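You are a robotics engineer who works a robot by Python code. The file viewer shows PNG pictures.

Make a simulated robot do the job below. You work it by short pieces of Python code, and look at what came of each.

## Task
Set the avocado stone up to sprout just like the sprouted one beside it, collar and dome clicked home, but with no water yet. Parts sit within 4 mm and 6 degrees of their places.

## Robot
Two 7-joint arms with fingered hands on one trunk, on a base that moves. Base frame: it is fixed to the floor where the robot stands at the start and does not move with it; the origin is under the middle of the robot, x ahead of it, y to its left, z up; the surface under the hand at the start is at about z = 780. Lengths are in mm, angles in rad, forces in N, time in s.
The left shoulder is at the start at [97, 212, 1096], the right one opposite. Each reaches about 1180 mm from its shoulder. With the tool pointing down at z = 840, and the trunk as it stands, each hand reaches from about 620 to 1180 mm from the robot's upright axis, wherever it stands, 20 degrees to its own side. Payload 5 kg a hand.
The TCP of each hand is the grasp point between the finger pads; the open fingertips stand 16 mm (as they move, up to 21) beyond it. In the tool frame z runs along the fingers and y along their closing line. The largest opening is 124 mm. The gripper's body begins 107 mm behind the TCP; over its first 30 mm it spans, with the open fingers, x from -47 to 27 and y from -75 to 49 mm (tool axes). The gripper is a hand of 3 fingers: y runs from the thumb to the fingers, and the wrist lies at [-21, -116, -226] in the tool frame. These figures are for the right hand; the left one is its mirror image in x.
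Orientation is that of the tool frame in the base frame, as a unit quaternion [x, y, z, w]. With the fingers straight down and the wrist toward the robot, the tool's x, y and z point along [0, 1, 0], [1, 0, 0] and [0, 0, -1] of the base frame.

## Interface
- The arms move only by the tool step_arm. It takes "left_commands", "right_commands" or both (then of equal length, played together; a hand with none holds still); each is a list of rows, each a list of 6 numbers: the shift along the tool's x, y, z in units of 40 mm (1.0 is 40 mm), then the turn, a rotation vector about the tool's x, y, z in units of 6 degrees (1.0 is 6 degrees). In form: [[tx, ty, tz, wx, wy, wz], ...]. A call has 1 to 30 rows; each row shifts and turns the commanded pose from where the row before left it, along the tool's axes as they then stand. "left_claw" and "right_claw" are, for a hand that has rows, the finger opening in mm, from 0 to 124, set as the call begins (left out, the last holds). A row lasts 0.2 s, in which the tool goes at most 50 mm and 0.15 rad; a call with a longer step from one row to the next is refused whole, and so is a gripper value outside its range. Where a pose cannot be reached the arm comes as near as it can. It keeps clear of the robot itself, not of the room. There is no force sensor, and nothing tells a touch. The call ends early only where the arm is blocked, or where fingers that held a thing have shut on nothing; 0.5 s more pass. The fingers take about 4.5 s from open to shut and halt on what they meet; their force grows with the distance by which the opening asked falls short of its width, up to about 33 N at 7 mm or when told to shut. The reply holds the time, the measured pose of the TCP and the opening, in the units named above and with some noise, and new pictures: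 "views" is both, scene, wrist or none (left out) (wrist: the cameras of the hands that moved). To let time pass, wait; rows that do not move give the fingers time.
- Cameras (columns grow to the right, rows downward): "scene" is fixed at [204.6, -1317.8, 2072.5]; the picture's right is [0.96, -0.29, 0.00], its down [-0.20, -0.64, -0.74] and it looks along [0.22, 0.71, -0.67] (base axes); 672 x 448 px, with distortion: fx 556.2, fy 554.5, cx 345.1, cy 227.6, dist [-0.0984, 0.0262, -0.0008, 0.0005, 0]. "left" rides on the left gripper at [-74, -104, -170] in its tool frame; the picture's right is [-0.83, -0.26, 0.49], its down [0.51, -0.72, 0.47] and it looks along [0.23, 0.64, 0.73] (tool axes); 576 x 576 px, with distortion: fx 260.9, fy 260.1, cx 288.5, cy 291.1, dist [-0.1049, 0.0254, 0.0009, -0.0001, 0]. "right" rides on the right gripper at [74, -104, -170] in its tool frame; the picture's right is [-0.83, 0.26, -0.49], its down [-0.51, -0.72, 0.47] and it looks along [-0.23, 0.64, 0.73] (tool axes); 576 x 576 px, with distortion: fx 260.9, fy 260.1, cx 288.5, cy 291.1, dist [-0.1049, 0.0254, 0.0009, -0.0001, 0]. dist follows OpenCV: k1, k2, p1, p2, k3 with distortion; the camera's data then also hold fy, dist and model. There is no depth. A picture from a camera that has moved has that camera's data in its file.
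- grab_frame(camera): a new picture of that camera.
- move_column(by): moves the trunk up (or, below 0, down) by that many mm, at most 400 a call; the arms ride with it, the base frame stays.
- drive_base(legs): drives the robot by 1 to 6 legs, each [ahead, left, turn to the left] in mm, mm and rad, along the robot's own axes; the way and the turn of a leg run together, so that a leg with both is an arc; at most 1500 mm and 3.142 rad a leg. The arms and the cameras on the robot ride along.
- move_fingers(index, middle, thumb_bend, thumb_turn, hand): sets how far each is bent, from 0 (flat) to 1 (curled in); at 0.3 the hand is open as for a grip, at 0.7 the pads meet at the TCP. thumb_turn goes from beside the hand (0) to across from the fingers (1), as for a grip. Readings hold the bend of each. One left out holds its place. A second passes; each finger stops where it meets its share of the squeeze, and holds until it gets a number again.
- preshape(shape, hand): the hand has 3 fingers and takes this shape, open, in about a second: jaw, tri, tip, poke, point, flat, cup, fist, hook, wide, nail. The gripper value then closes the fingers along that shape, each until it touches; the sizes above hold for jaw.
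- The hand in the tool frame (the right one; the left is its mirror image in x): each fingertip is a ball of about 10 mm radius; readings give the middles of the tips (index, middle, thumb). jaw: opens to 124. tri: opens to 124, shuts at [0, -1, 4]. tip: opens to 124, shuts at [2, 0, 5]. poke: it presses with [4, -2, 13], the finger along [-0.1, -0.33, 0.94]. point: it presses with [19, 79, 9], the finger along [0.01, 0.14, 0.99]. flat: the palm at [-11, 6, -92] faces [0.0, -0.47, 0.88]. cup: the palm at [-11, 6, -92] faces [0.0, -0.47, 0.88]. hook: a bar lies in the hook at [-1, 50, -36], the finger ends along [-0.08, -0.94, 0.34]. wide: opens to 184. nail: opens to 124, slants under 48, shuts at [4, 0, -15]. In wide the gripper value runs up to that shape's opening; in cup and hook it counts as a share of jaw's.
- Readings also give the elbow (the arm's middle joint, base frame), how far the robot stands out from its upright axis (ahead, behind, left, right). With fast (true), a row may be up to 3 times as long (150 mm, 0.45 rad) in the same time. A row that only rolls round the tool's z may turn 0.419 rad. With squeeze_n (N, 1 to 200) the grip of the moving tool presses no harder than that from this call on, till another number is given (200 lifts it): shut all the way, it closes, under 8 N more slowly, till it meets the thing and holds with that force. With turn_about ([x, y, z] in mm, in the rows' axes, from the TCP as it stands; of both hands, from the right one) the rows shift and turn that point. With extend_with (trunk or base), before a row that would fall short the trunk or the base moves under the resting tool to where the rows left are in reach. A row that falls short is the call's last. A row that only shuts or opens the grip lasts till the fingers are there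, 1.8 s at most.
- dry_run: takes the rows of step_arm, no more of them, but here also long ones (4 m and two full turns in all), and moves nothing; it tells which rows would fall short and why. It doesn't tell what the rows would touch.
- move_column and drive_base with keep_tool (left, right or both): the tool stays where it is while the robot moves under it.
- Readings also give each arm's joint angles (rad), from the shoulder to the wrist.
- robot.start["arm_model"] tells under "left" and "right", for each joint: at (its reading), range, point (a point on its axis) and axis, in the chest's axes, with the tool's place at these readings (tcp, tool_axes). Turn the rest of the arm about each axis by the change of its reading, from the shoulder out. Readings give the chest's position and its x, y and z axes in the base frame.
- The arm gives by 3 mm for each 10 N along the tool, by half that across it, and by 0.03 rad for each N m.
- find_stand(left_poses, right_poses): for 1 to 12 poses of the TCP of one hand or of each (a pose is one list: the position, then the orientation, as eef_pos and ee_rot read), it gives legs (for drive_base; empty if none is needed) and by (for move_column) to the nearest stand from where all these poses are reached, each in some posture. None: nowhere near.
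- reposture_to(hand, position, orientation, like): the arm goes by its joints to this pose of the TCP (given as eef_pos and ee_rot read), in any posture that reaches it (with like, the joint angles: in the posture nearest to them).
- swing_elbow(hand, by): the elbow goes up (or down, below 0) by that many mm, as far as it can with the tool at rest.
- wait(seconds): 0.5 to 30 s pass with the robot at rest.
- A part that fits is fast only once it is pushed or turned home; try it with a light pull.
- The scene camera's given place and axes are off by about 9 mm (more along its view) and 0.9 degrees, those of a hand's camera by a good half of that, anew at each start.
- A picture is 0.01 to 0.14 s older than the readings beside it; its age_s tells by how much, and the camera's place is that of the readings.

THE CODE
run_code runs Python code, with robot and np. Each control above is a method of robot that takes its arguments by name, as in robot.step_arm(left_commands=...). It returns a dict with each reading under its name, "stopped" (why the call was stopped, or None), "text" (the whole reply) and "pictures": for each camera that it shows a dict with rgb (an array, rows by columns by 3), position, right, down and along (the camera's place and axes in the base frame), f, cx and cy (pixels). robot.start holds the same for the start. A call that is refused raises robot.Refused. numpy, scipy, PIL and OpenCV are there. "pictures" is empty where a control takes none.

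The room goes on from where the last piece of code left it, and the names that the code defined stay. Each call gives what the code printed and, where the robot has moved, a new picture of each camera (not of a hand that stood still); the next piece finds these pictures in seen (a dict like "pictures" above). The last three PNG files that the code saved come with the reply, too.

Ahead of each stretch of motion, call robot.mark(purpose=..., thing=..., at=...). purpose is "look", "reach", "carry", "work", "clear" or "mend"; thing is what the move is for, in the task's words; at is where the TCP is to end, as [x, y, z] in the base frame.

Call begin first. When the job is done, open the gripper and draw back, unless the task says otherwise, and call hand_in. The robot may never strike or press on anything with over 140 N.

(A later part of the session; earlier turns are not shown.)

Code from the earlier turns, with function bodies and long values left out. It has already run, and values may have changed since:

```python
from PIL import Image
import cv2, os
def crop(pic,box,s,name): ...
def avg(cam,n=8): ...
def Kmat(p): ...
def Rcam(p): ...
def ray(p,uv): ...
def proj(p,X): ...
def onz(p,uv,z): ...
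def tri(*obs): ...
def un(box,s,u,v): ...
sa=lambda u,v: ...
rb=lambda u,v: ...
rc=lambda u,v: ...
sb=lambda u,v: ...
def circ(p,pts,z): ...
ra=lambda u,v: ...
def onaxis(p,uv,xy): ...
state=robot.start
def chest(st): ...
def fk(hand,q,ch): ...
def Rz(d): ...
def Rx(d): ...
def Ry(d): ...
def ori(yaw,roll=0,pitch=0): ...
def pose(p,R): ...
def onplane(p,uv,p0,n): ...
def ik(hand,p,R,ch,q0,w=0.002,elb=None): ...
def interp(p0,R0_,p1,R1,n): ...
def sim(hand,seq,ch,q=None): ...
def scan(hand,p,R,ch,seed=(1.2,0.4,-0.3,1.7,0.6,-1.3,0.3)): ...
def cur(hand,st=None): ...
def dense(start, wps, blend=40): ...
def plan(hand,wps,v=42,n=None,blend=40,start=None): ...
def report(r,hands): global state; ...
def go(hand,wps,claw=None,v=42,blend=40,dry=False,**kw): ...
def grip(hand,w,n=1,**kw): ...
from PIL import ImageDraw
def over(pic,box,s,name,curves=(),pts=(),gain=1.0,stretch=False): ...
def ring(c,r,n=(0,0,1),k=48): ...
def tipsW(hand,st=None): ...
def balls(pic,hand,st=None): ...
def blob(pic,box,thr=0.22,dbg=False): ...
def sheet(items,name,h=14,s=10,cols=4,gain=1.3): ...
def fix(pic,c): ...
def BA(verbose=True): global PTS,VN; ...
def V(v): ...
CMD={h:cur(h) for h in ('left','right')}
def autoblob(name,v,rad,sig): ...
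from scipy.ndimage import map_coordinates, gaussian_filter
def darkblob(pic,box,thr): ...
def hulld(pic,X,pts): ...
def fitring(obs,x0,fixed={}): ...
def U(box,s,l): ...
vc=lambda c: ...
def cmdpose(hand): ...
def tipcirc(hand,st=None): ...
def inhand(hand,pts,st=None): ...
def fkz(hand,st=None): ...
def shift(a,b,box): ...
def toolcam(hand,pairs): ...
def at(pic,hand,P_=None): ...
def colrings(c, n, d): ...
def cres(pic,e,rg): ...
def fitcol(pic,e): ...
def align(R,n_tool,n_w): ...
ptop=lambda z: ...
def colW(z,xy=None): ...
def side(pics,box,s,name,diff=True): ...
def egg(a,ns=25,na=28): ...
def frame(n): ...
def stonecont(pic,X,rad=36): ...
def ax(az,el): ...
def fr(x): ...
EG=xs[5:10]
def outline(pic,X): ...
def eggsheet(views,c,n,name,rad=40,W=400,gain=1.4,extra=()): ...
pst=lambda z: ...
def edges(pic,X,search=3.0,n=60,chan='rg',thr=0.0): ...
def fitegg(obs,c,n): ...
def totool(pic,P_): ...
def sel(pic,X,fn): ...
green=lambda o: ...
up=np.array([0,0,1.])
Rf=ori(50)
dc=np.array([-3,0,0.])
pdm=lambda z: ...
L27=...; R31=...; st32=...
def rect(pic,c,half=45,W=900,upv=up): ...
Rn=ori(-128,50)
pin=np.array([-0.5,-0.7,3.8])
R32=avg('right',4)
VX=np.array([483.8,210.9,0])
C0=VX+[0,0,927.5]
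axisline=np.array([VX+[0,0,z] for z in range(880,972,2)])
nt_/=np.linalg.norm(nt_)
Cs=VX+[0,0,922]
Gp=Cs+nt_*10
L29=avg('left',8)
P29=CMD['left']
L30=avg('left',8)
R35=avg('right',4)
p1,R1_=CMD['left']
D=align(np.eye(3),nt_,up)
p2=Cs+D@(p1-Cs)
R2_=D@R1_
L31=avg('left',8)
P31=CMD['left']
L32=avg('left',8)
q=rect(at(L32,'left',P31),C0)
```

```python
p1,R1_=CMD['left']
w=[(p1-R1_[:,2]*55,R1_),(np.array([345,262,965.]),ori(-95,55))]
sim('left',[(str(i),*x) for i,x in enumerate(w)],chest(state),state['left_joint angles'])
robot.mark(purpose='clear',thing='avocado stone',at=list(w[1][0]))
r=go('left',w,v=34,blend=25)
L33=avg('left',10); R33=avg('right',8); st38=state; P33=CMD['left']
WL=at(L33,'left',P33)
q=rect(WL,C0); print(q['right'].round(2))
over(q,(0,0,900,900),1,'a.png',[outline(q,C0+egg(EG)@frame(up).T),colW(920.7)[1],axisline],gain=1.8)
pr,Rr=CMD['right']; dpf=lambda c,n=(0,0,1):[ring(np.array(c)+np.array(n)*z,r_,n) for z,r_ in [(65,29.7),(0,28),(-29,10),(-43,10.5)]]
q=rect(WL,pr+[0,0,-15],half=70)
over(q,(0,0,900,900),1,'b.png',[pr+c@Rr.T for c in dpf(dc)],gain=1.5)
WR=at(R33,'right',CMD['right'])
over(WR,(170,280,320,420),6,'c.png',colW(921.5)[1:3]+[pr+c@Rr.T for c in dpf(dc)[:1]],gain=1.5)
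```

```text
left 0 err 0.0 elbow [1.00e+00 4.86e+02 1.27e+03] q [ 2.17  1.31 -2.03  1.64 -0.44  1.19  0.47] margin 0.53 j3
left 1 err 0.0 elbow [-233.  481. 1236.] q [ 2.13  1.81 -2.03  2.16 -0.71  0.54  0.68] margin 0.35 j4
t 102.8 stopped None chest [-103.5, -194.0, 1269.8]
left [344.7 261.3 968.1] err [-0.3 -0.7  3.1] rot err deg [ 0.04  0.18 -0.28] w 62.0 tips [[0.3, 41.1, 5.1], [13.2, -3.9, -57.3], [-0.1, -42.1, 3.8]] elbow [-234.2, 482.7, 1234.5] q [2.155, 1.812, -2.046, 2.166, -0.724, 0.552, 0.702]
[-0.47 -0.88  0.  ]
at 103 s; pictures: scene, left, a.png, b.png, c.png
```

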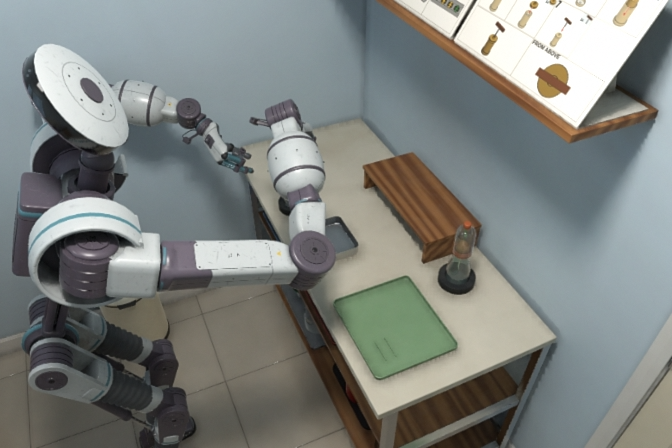

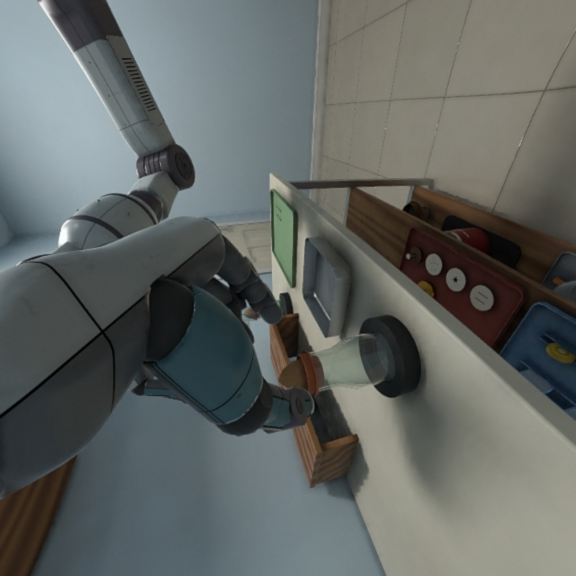

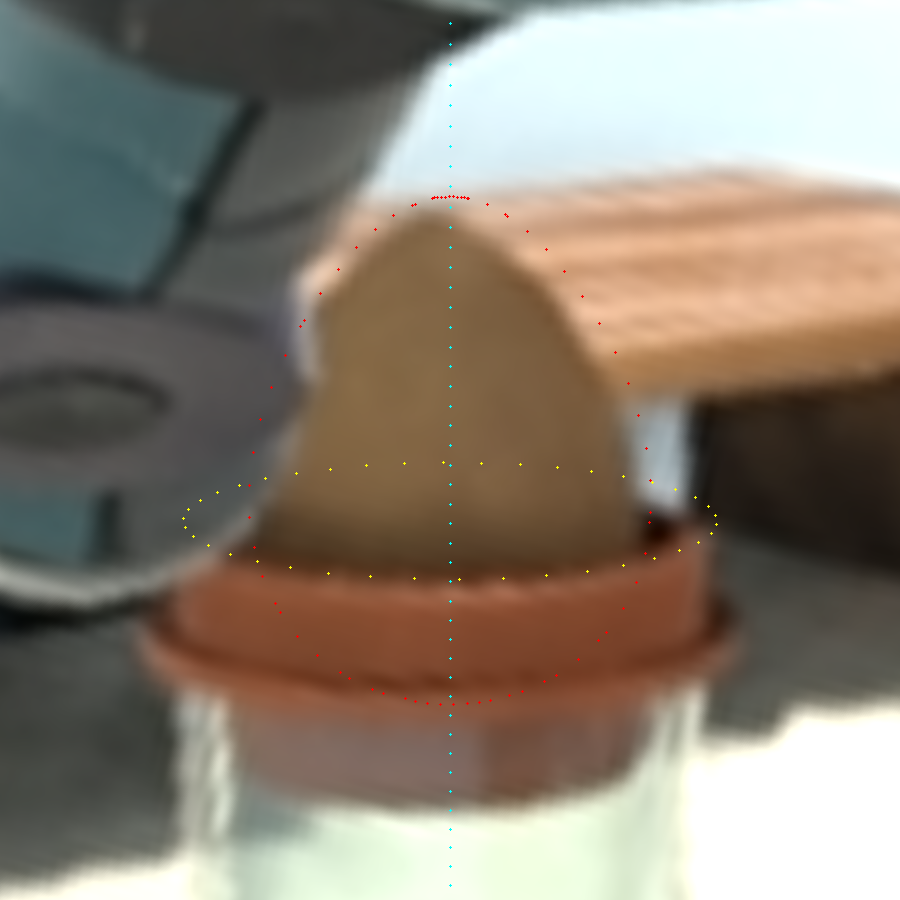

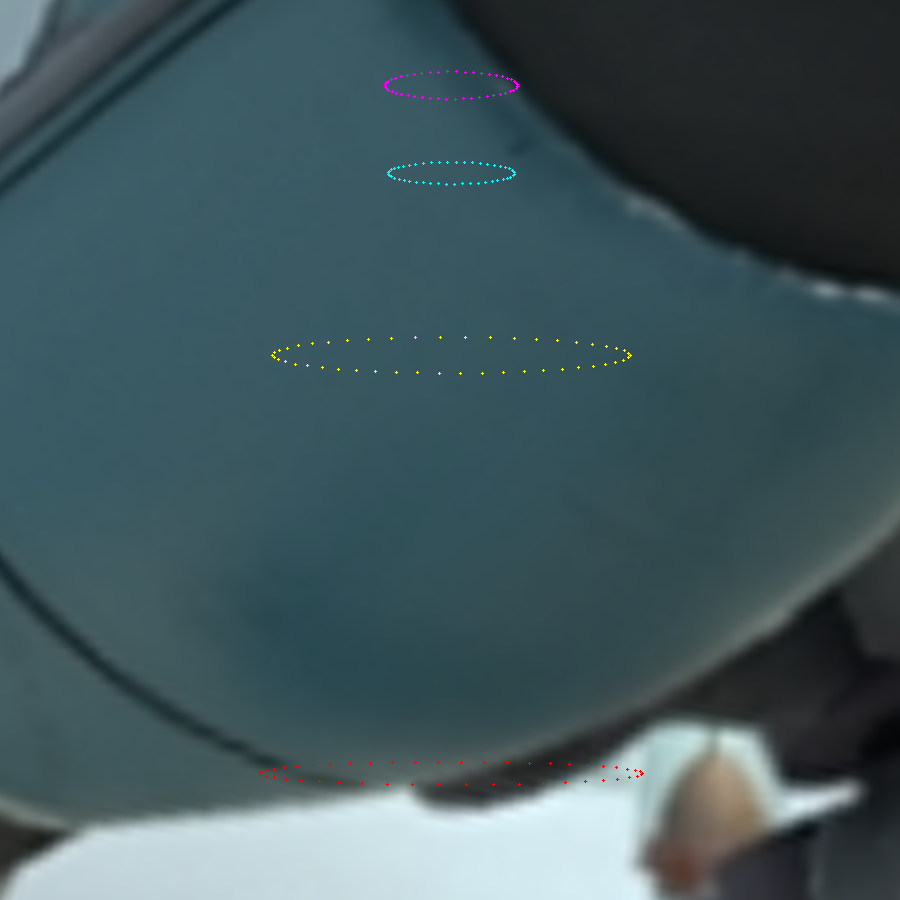

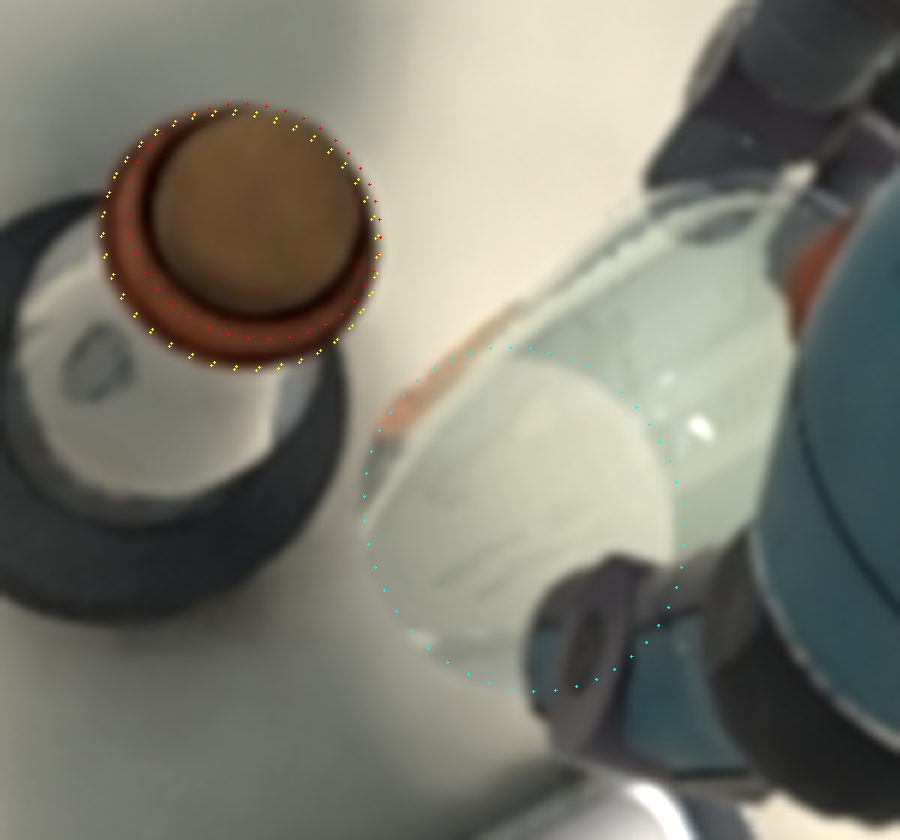

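```python
def lr(q,y,x0,x1,sg=7):
    a=np.asarray(q['rgb'],float)[y-3:y+4].mean(0); g=np.linalg.norm(gaussian_filter(a,(sg,0),order=(1,0)),axis=1); return x0+int(g[x0:x1].argmax())
q32=rect(at(L32,'left',P31),C0); q33=rect(WL,C0); q29=rect(at(L29,'left',P29),C0)
for nm,q,dy in (('32',q32,0),('33',q33,10)):
    print(nm,[(y,lr(q,y+dy,int(445-w-22),int(445-w+22)),lr(q,y+dy,int(445+w-22),int(445+w+22))) for y,w in [(215,35),(230,55),(250,80),(270,100),(290,120),(320,140),(400,178),(450,192),(500,198),(625,292),(760,245)]])
im=np.hstack([q32['rgb'][150:800,130:770],q33['rgb'][150:800,130:770]]); Image.fromarray(np.clip(im*1.3,0,255).astype(np.uint8)).save('a.png')
W27=at(L27,'left',cur('left',st32)); q=rect(W27,pr+[0,0,-15],half=70); print(q['right'].round(2), Rr.T@q['right'])
over(q,(0,0,900,900),1,'b.png',[pr+c@Rr.T for c in dpf(dc)],gain=1.2)
over(at(R33,'right'),(222,325,322,405),10,'c.png',dpf(dc)[:1],stretch=True)
```

```text
32 [(215, 411, 496), (230, 384, 514), (250, 366, 540), (270, 344, 557), (290, 325, 574), (320, 306, 591), (400, 245, 629), (450, 252, 643), (500, 225, 649), (625, 155, 735), (760, 195, 697)]
33 [(215, 389, 463), (230, 377, 500), (250, 353, 517), (270, 338, 541), (290, 320, 558), (320, 291, 575), (400, 288, 620), (450, 274, 636), (500, 259, 659), (625, 155, 725), (760, 178, 684)]
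[-0.77 -0.63  0.  ] [ 1.84885502e-01 -9.82760068e-01  7.07542675e-20]
at 103 s; pictures: a.png, b.png, c.png
```

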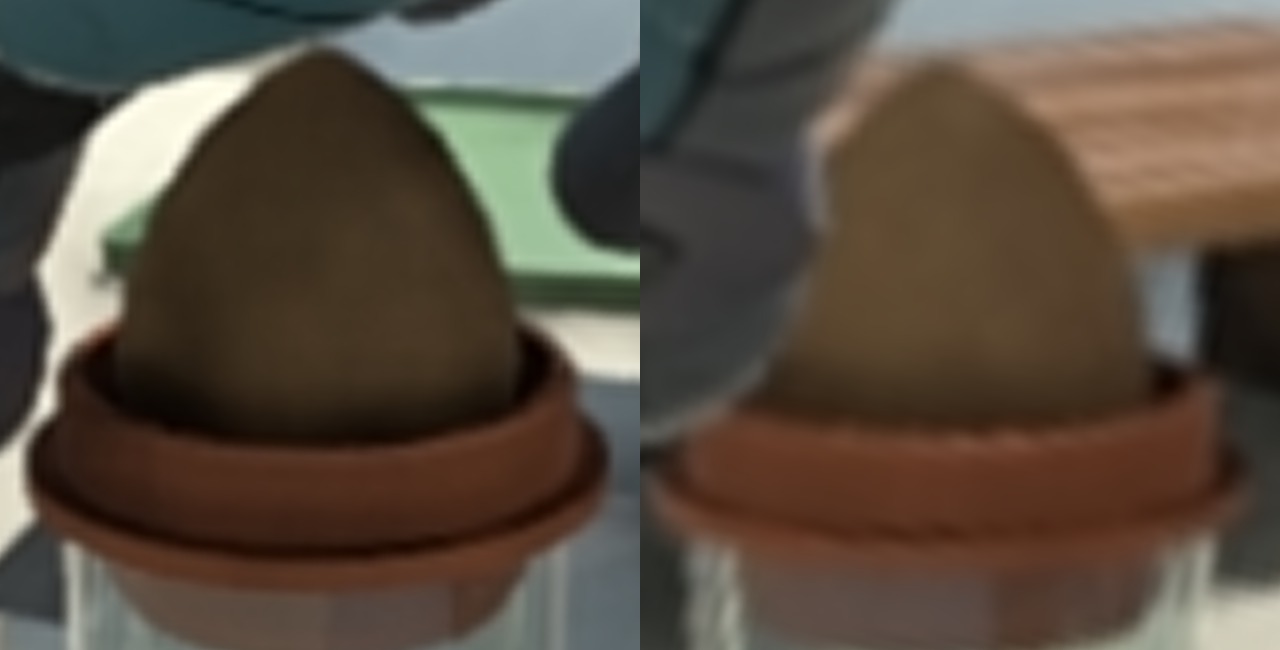

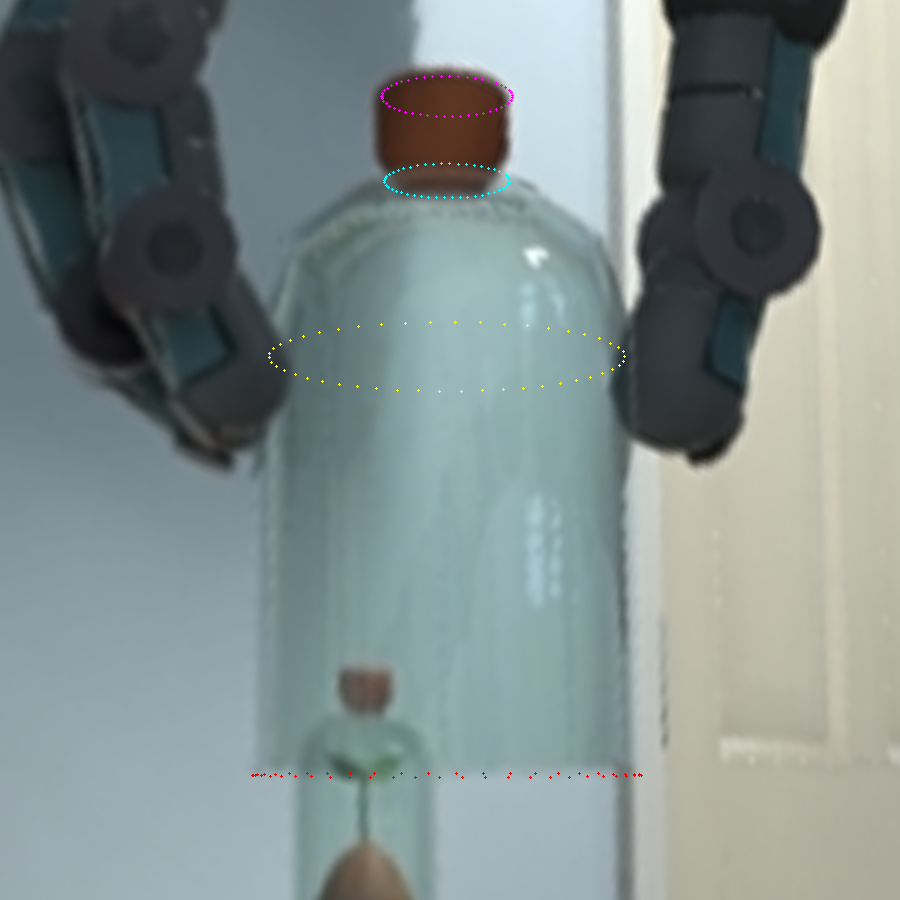

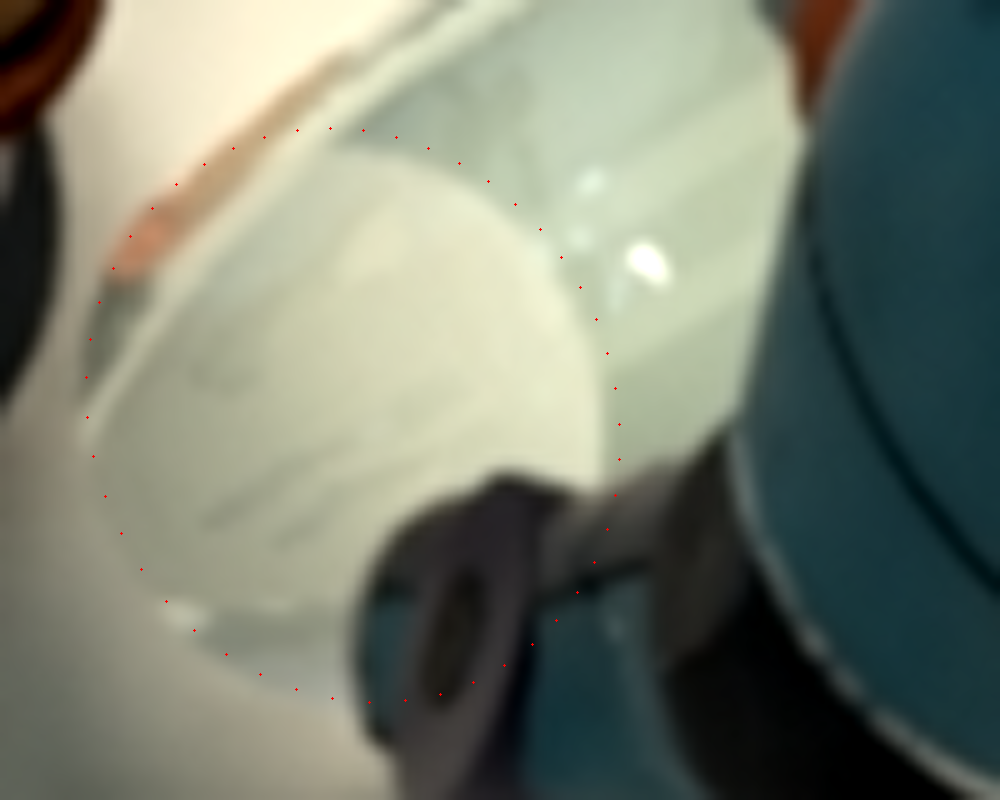

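```python
R33=avg('right',30)
A=[rect(at(p_,'right',CMD['right']),C0,half=32,W=640) for p_ in (R31,R32,R33)]
ims=[(A[0]['rgb']*2+A[1]['rgb'])/3,A[2]['rgb']]; H=[]
for a in ims:
    g=a.mean(2); g=gaussian_filter(g,5); h=g/gaussian_filter(g,25)-1; H.append(h)
im=Image.fromarray(np.clip(128+np.hstack(H)*2500,0,255).astype(np.uint8)).convert('RGB'); d=ImageDraw.Draw(im)
for i,n in enumerate((nt_,up)):
    u,v=proj(A[0],Cs+[0,0,.7]+n*32)[0]; u+=640*i; d.line([u-8,v,u+8,v],fill='lime'); d.line([u,v-8,u,v+8],fill='lime'); print(u-640*i,v)
im.save('a.png')
for box in [(250,200,390,300),(220,220,420,360),(200,250,440,420)]:
    T=H[0][box[1]:box[3],box[0]:box[2]].astype(np.float32); res=cv2.matchTemplate(H[1][box[1]-60:box[3]+60,box[0]-60:box[2]+60].astype(np.float32),T,cv2.TM_CCOEFF_NORMED); _,m,_,l=cv2.minMaxLoc(res); print(box,np.array(l)-60,m)
print(A[0]['right'],A[0]['down'])
```

```text
293.0152056034955 210.719074674571
320.0 178.97629255659203
(250, 200, 390, 300) [ 11 -23] 0.7323818206787109
(220, 220, 420, 360) [ 14 -17] 0.7237038016319275
(200, 250, 440, 420) [ 14 -28] 0.7860568165779114
[ 0.71799338 -0.69604993  0.        ] [-0.61008479 -0.62931813 -0.48140965]
at 103 s; pictures: a.png
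```

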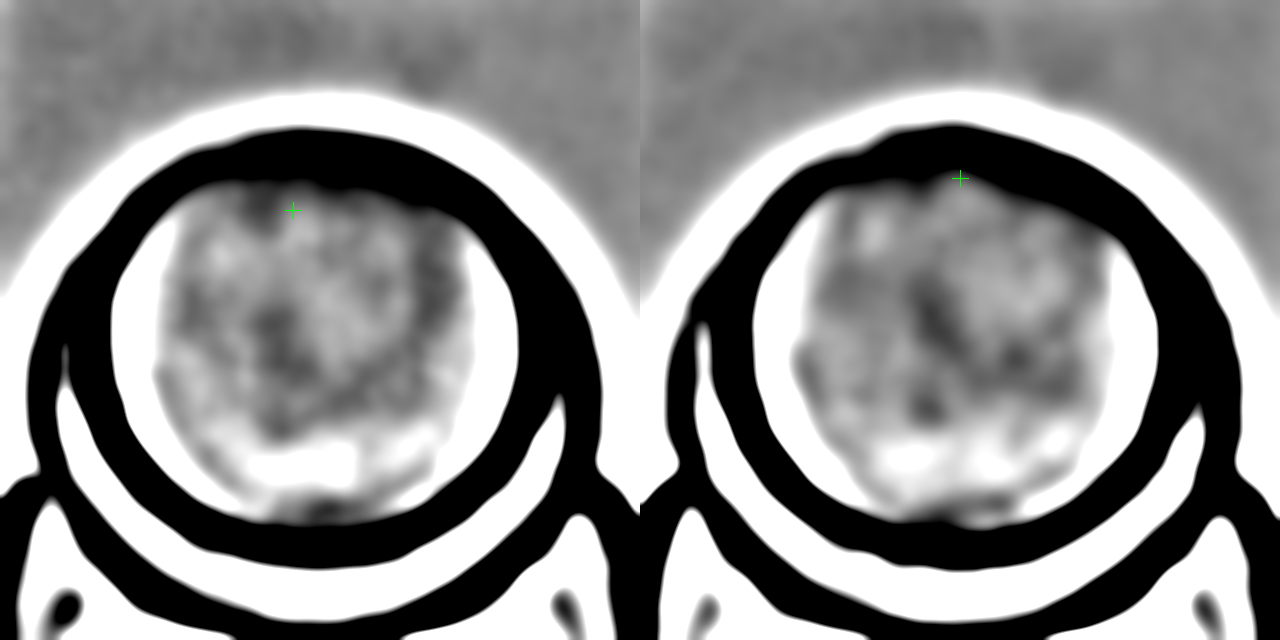

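```python
robot.mark(purpose='carry',thing='dome',at=list(pdm(977)))
r=go('right',[(pdm(1040),Rf),(pdm(993),Rf)],v=22,blend=14)
L34=avg('left',10); R34=avg('right',10); st39=state
def show(Lp,Rp_,z=None):
    pr,Rr=CMD['right']
    q=rect(at(Lp,'left',P33),C0+[0,0,-3]); over(q,(0,0,900,900),1,'a.png',[axisline],gain=1.5)
    q=rect(at(Rp_,'right',CMD['right']),C0+[0,0,-6]); over(q,(0,0,900,900),1,'b.png',[colW(921.5)[1],colW(921.5)[2],pr+dpf(dc)[0]@Rr.T],gain=1.8); print(q['right'].round(2))
show(L34,R34)
```

```text
t 105.0 stopped None chest [-103.4, -193.8, 1270.9]
right [481.1 211.9 991.8] err [-0.4 -0.9 -1.2] rot err deg [ 0.07 -0.15 -0.35] w 49.2 tips [[9.0, 33.1, 5.3], [-14.5, 33.7, 3.8], [1.7, -38.1, 1.9]] elbow [376.8, -315.8, 1098.5] q [1.641, -0.017, -1.246, 1.552, 0.778, -1.356, 0.66]
[ 0.27 -0.96  0.  ]
at 105 s; pictures: scene, right, a.png, b.png
```

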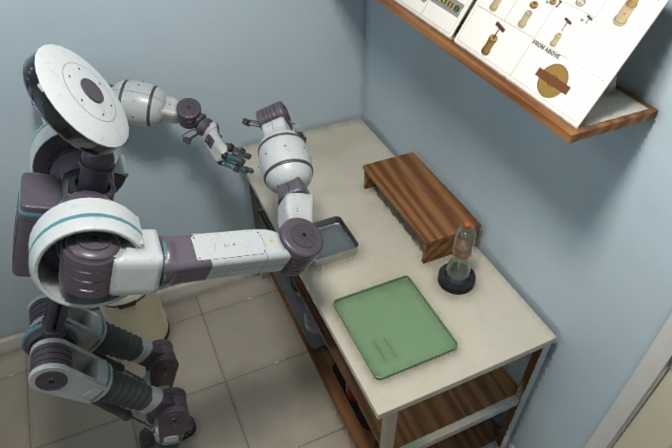

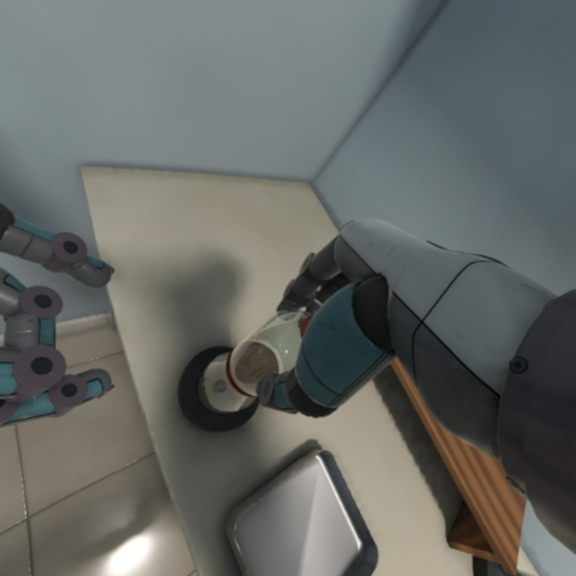

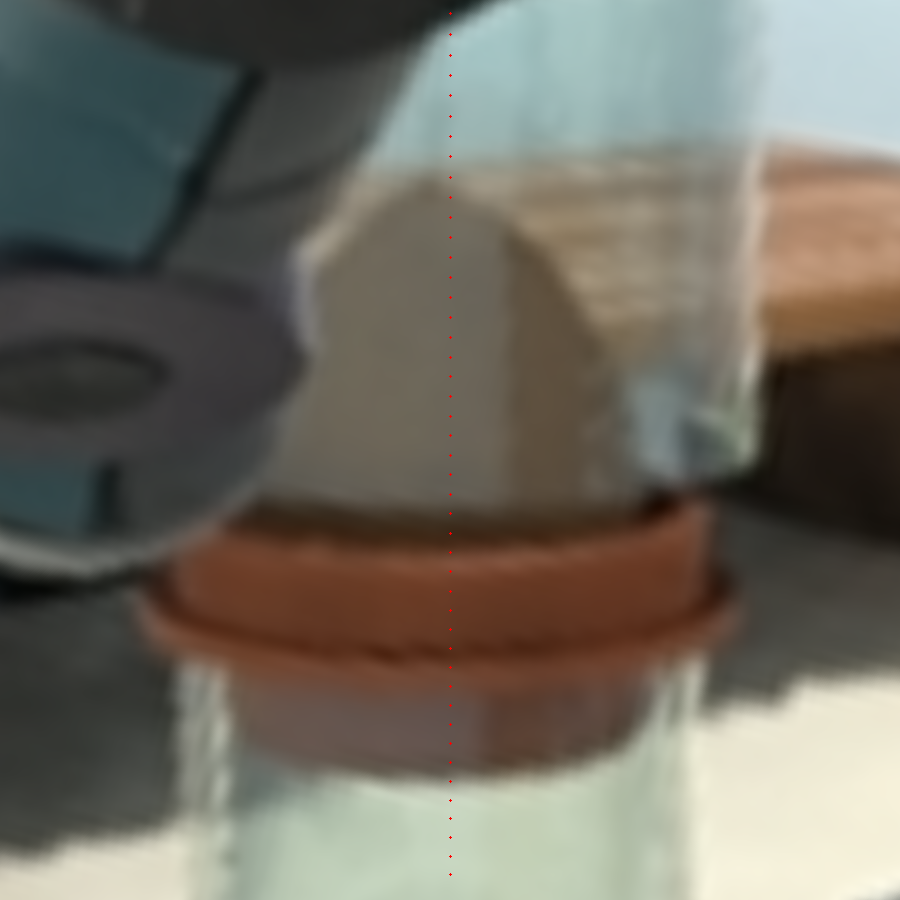

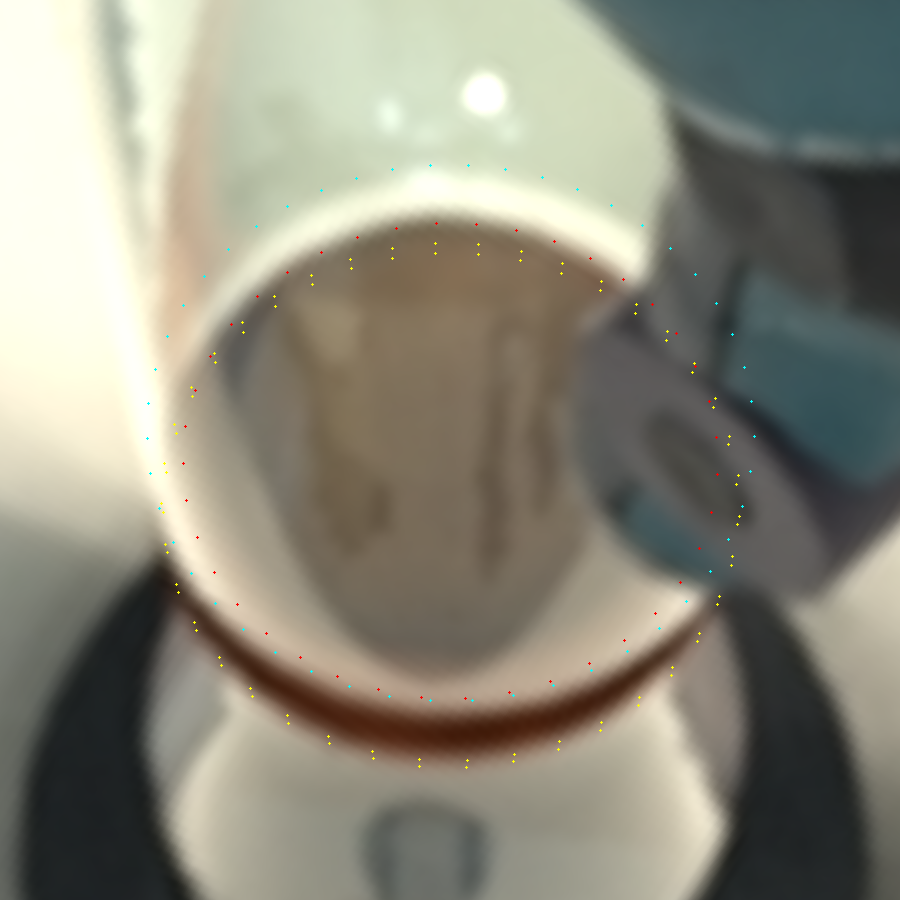

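```python
q=rect(at(R34,'right',CMD['right']),C0+[0,0,-6]); g=gaussian_filter(q['rgb'].mean(2),4)
ed=[];ef=[]
for a in np.radians(np.arange(-50,46,5)):
    t=np.arange(200,330,1.); pts=np.c_[450+t*np.sin(a),480+t*np.cos(a)]; pr_=map_coordinates(g,[pts[:,1],pts[:,0]],order=1); dd=np.gradient(pr_)
    ed.append(pts[dd.argmin()]); ef.append(pts[dd.argmax()])
fd=fitring([(q,ed)],[484,211,926,29.8],{2:925.8,3:29.8}); ff=fitring([(q,ef)],[484,211,910,29.6],{2:910,3:29.6}); print(fd,ff,fd[0][:2]-ff[0][:2])
print(fitring([(q,ed)],[484,211,926,29.8],{2:925.8}),fitring([(q,ef)],[484,211,910,29.6],{2:910}))
ql=rect(at(L34,'left',P33),C0+[0,0,-3]); q0_=rect(at(L33,'left',P33),C0+[0,0,-3])
side([q0_,ql],(450,0,850,800),1.2,'a.png')
```

```text
(array([483.6, 210.6, 925.8,  29.8]), 0.71) (array([485.1, 211.6, 910. ,  29.6]), 1.07) [-1.5 -1. ]
(array([484.5, 210.9, 925.8,  30.7]), 0.35) (array([485.5, 211.7, 910. ,  29.9]), 1.05)
at 105 s; pictures: a.png
```

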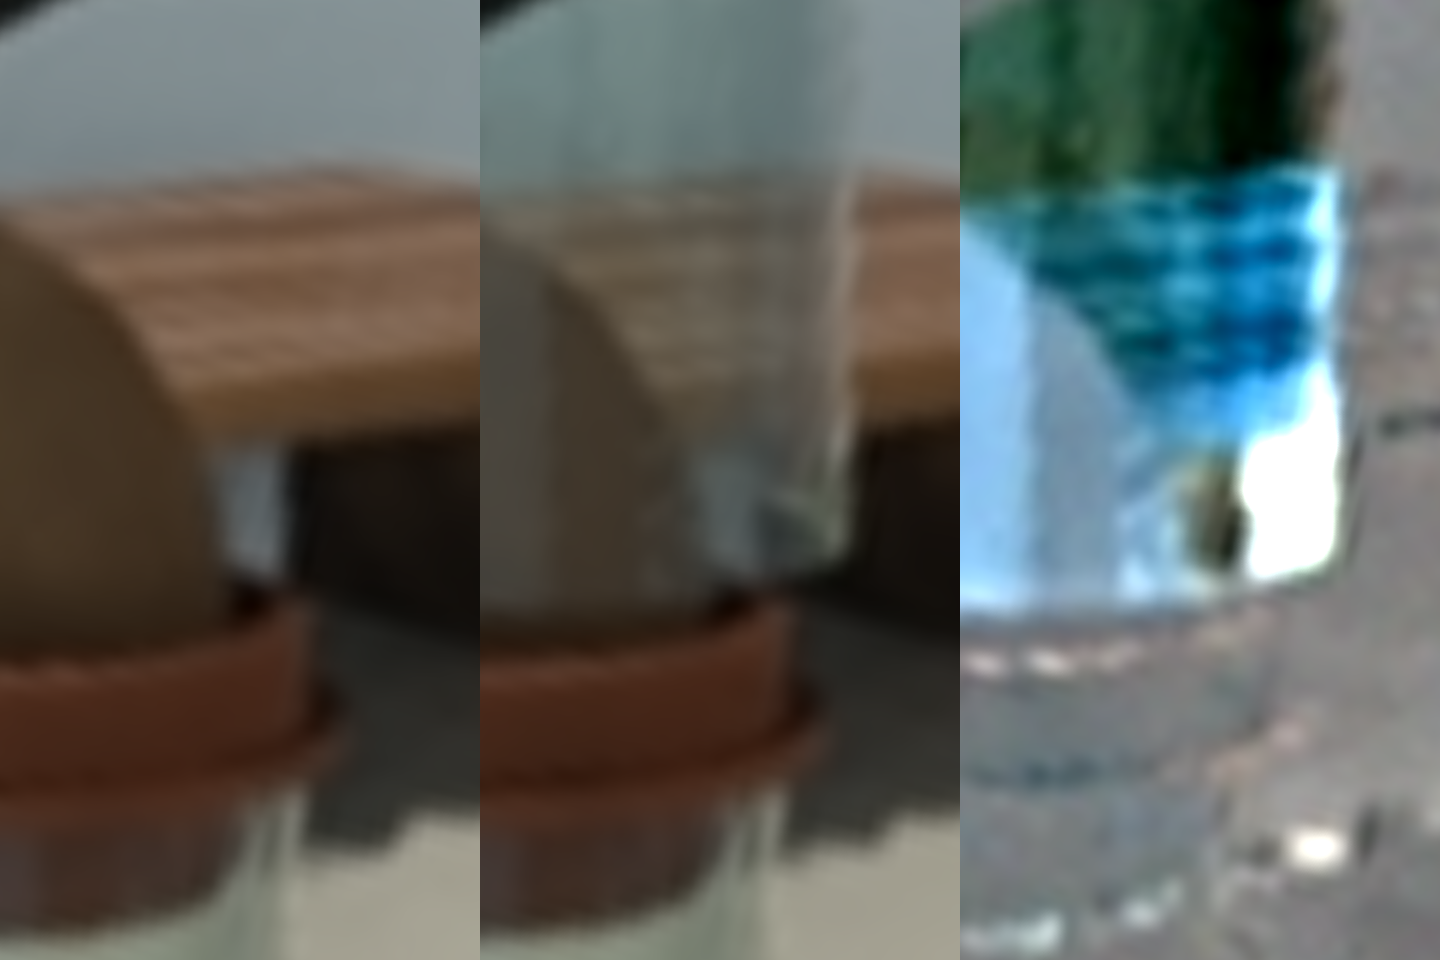

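```python
cor=np.array([1.3,1.25,0])
r=go('right',[(pdm(992)+cor,Rf)],v=8)
L35=avg('left',10)
r=go('right',[(pdm(981)+cor,Rf)],v=5)
L36=avg('left',10); R36=avg('right',10); st40=state
show(L36,R36)
side([rect(at(p_,'left',P33),C0+[0,0,-3]) for p_ in (L35,L36)],(450,0,850,800),1.2,'c.png')
```

```text
t 105.4 stopped None chest [-103.4, -193.6, 1270.9]
right [481.6 212.2 991.3] err [-1.2 -1.9 -0.7] rot err deg [ 0.07 -0.15 -0.24] w 49.2 tips [[9.0, 33.1, 5.3], [-15.3, 33.3, 3.8], [1.7, -38.1, 1.9]] elbow [380.1, -312.2, 1099.8] q [1.642, -0.017, -1.244, 1.546, 0.778, -1.354, 0.658]
t 106.7 stopped None chest [-103.4, -193.6, 1270.9]
right [481.7 213.7 980.1] err [-1.1 -0.4 -0.9] rot err deg [ 0.07 -0.15 -0.24] w 49.2 tips [[9.0, 33.1, 5.3], [-15.3, 33.3, 3.8], [1.7, -38.1, 1.9]] elbow [377.1, -314.3, 1092.3] q [1.628, -0.017, -1.253, 1.543, 0.766, -1.342, 0.656]
[ 0.26 -0.97  0.  ]
at 107 s; pictures: scene, right, a.png, b.png, c.png
```

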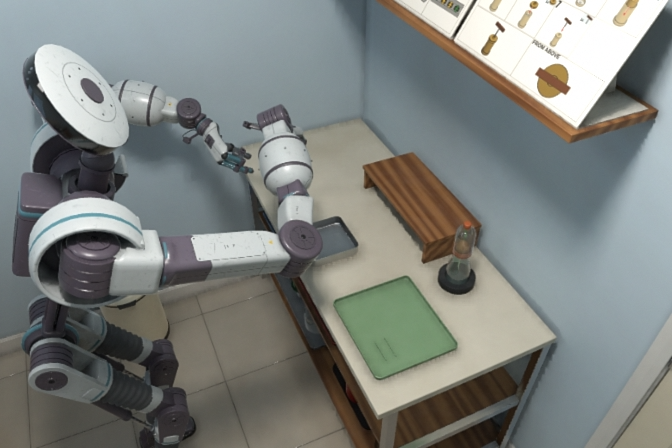

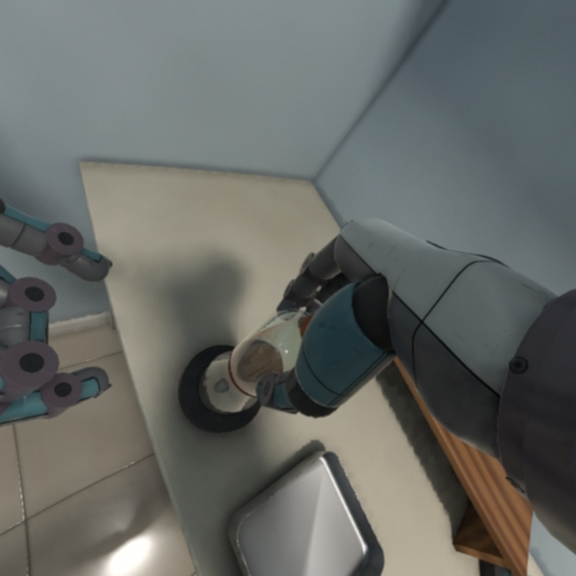

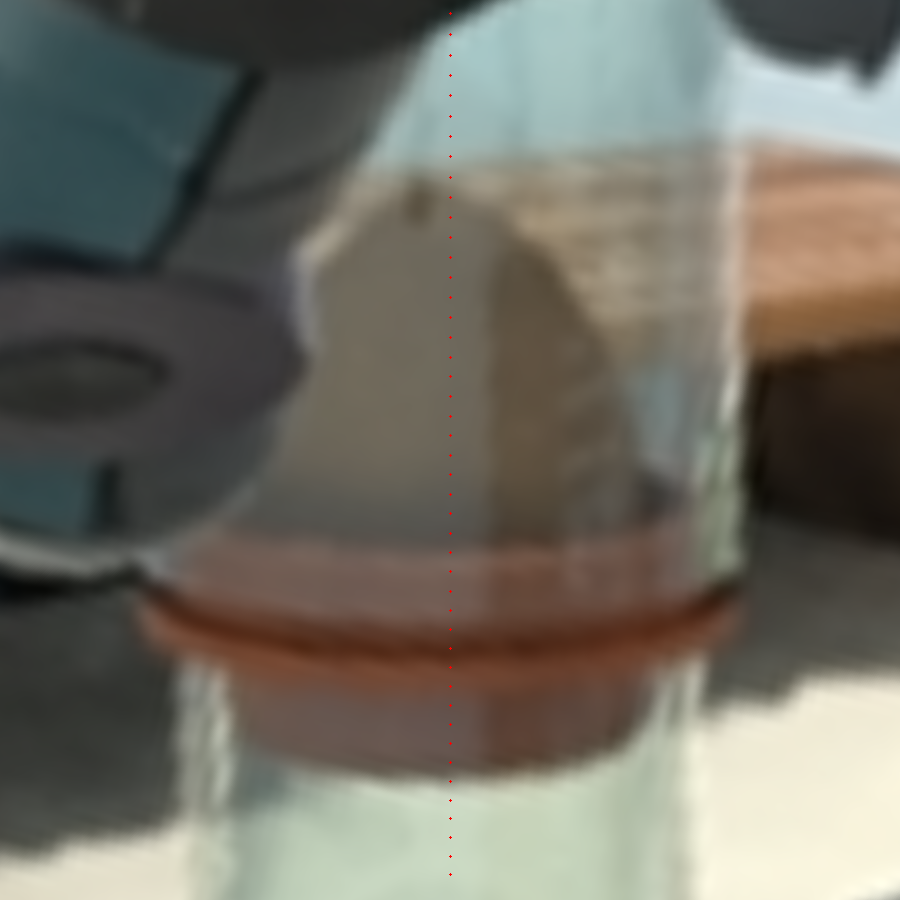

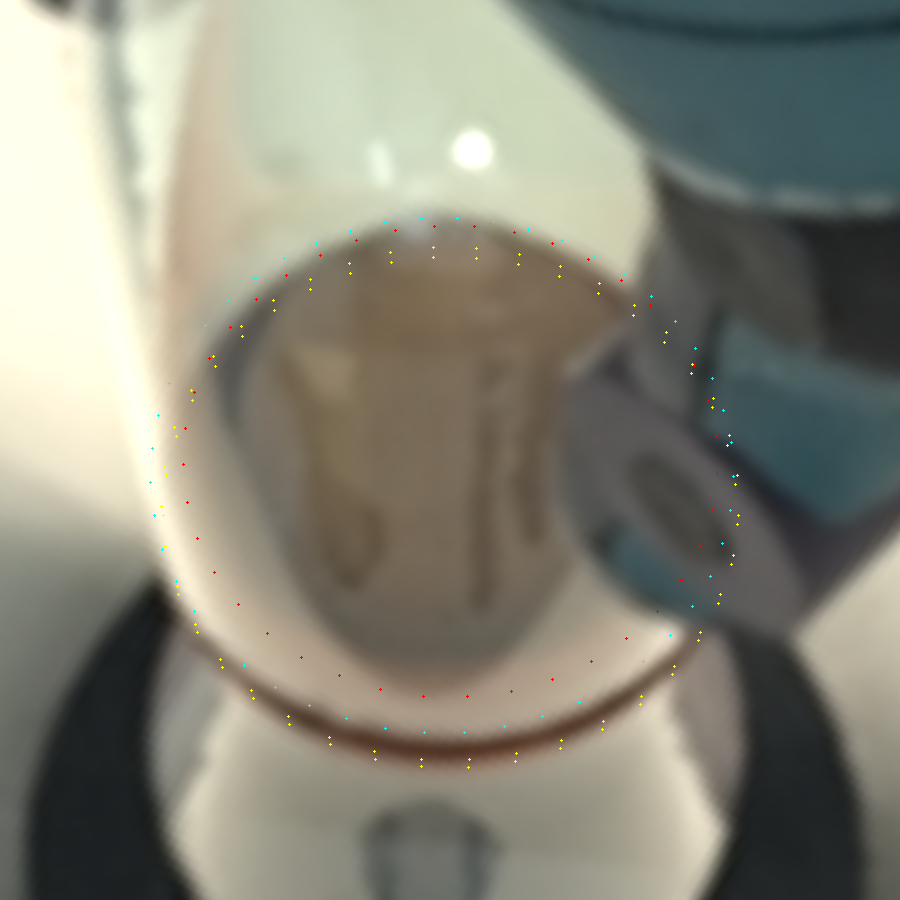

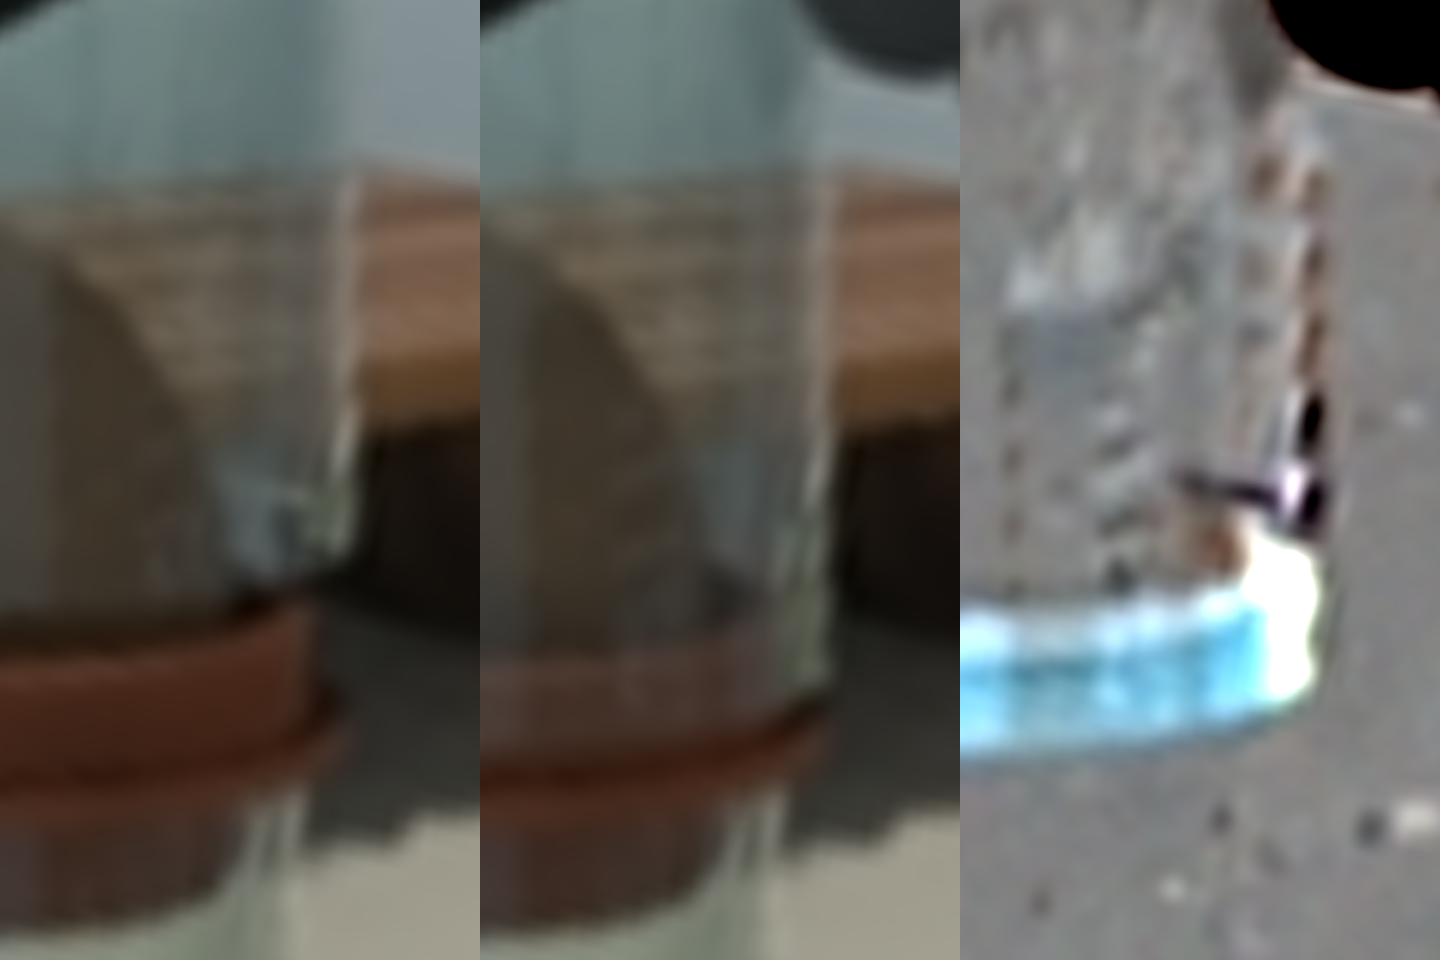

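```python
robot.mark(purpose='work',thing='dome',at=list(pdm(978)+cor))
r=go('right',[(pdm(970)+cor,Rf)],v=6,squeeze_n=32)
L37=avg('left',10); R37=avg('right',6); st41=state
side([rect(at(p_,'left',P33),C0+[0,0,-3]) for p_ in (L36,L37)],(100,0,800,900),0.7,'a.png')
```

```text
t 107.7 stopped None chest [-105.1, -193.9, 1270.4]
right [482.1 213.5 976.6] err [-0.7 -0.6  6.6] rot err deg [ 0.07 -0.15 -0.24] w 48.2 tips [[9.0, 33.1, 5.3], [-16.7, 33.9, 4.0], [0.4, -37.9, 2.8]] elbow [373.6, -314.0, 1090.7] q [1.621, -0.017, -1.255, 1.539, 0.761, -1.335, 0.654]
at 108 s; pictures: scene, right, a.png
```

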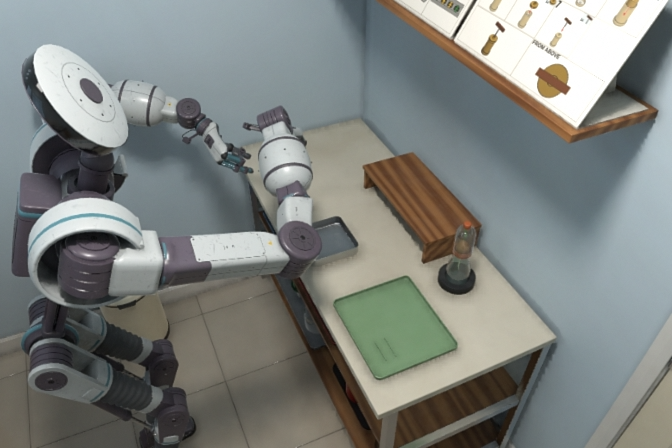

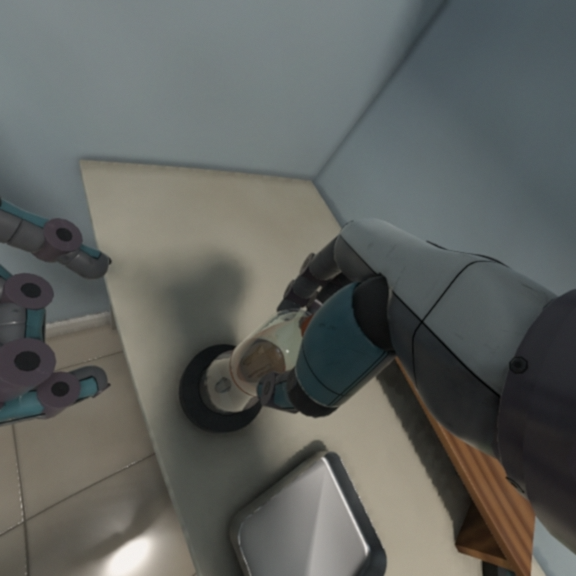

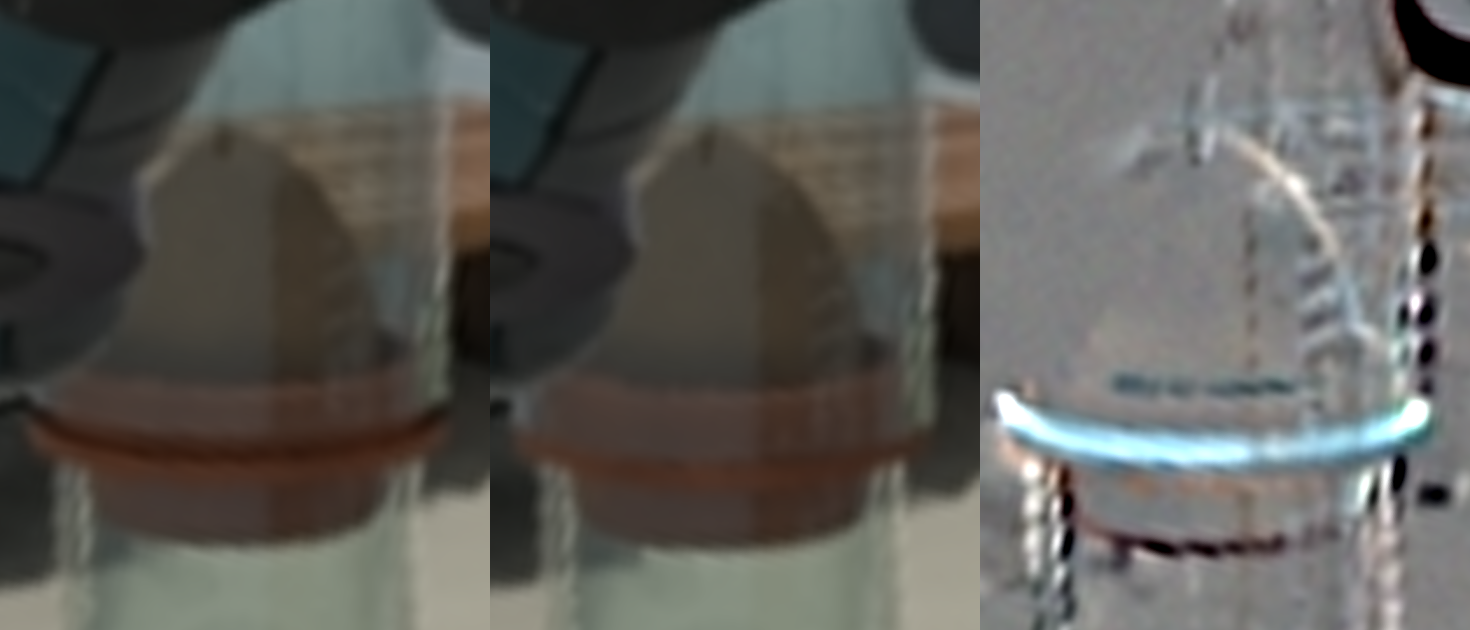

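```python
r=go('right',[(pdm(983)+cor,Rf)],v=5)
L38=avg('left',10); R38=avg('right',6); st42=state
side([rect(at(p_,'left',P33),C0+[0,0,-55],half=105) for p_ in (L37,L38)],(170,0,730,900),0.9,'a.png')
```

```text
t 109.2 stopped None chest [-103.3, -193.8, 1270.9]
right [482.1 213.1 981.7] err [-0.7 -1.  -1.3] rot err deg [-0.04 -0.11 -0.35] w 46.9 tips [[9.0, 33.1, 5.3], [-15.9, 35.0, 5.0], [0.4, -37.9, 2.8]] elbow [377.2, -317.2, 1095.3] q [1.635, -0.016, -1.258, 1.541, 0.773, -1.339, 0.661]
at 109 s; pictures: scene, right, a.png
```

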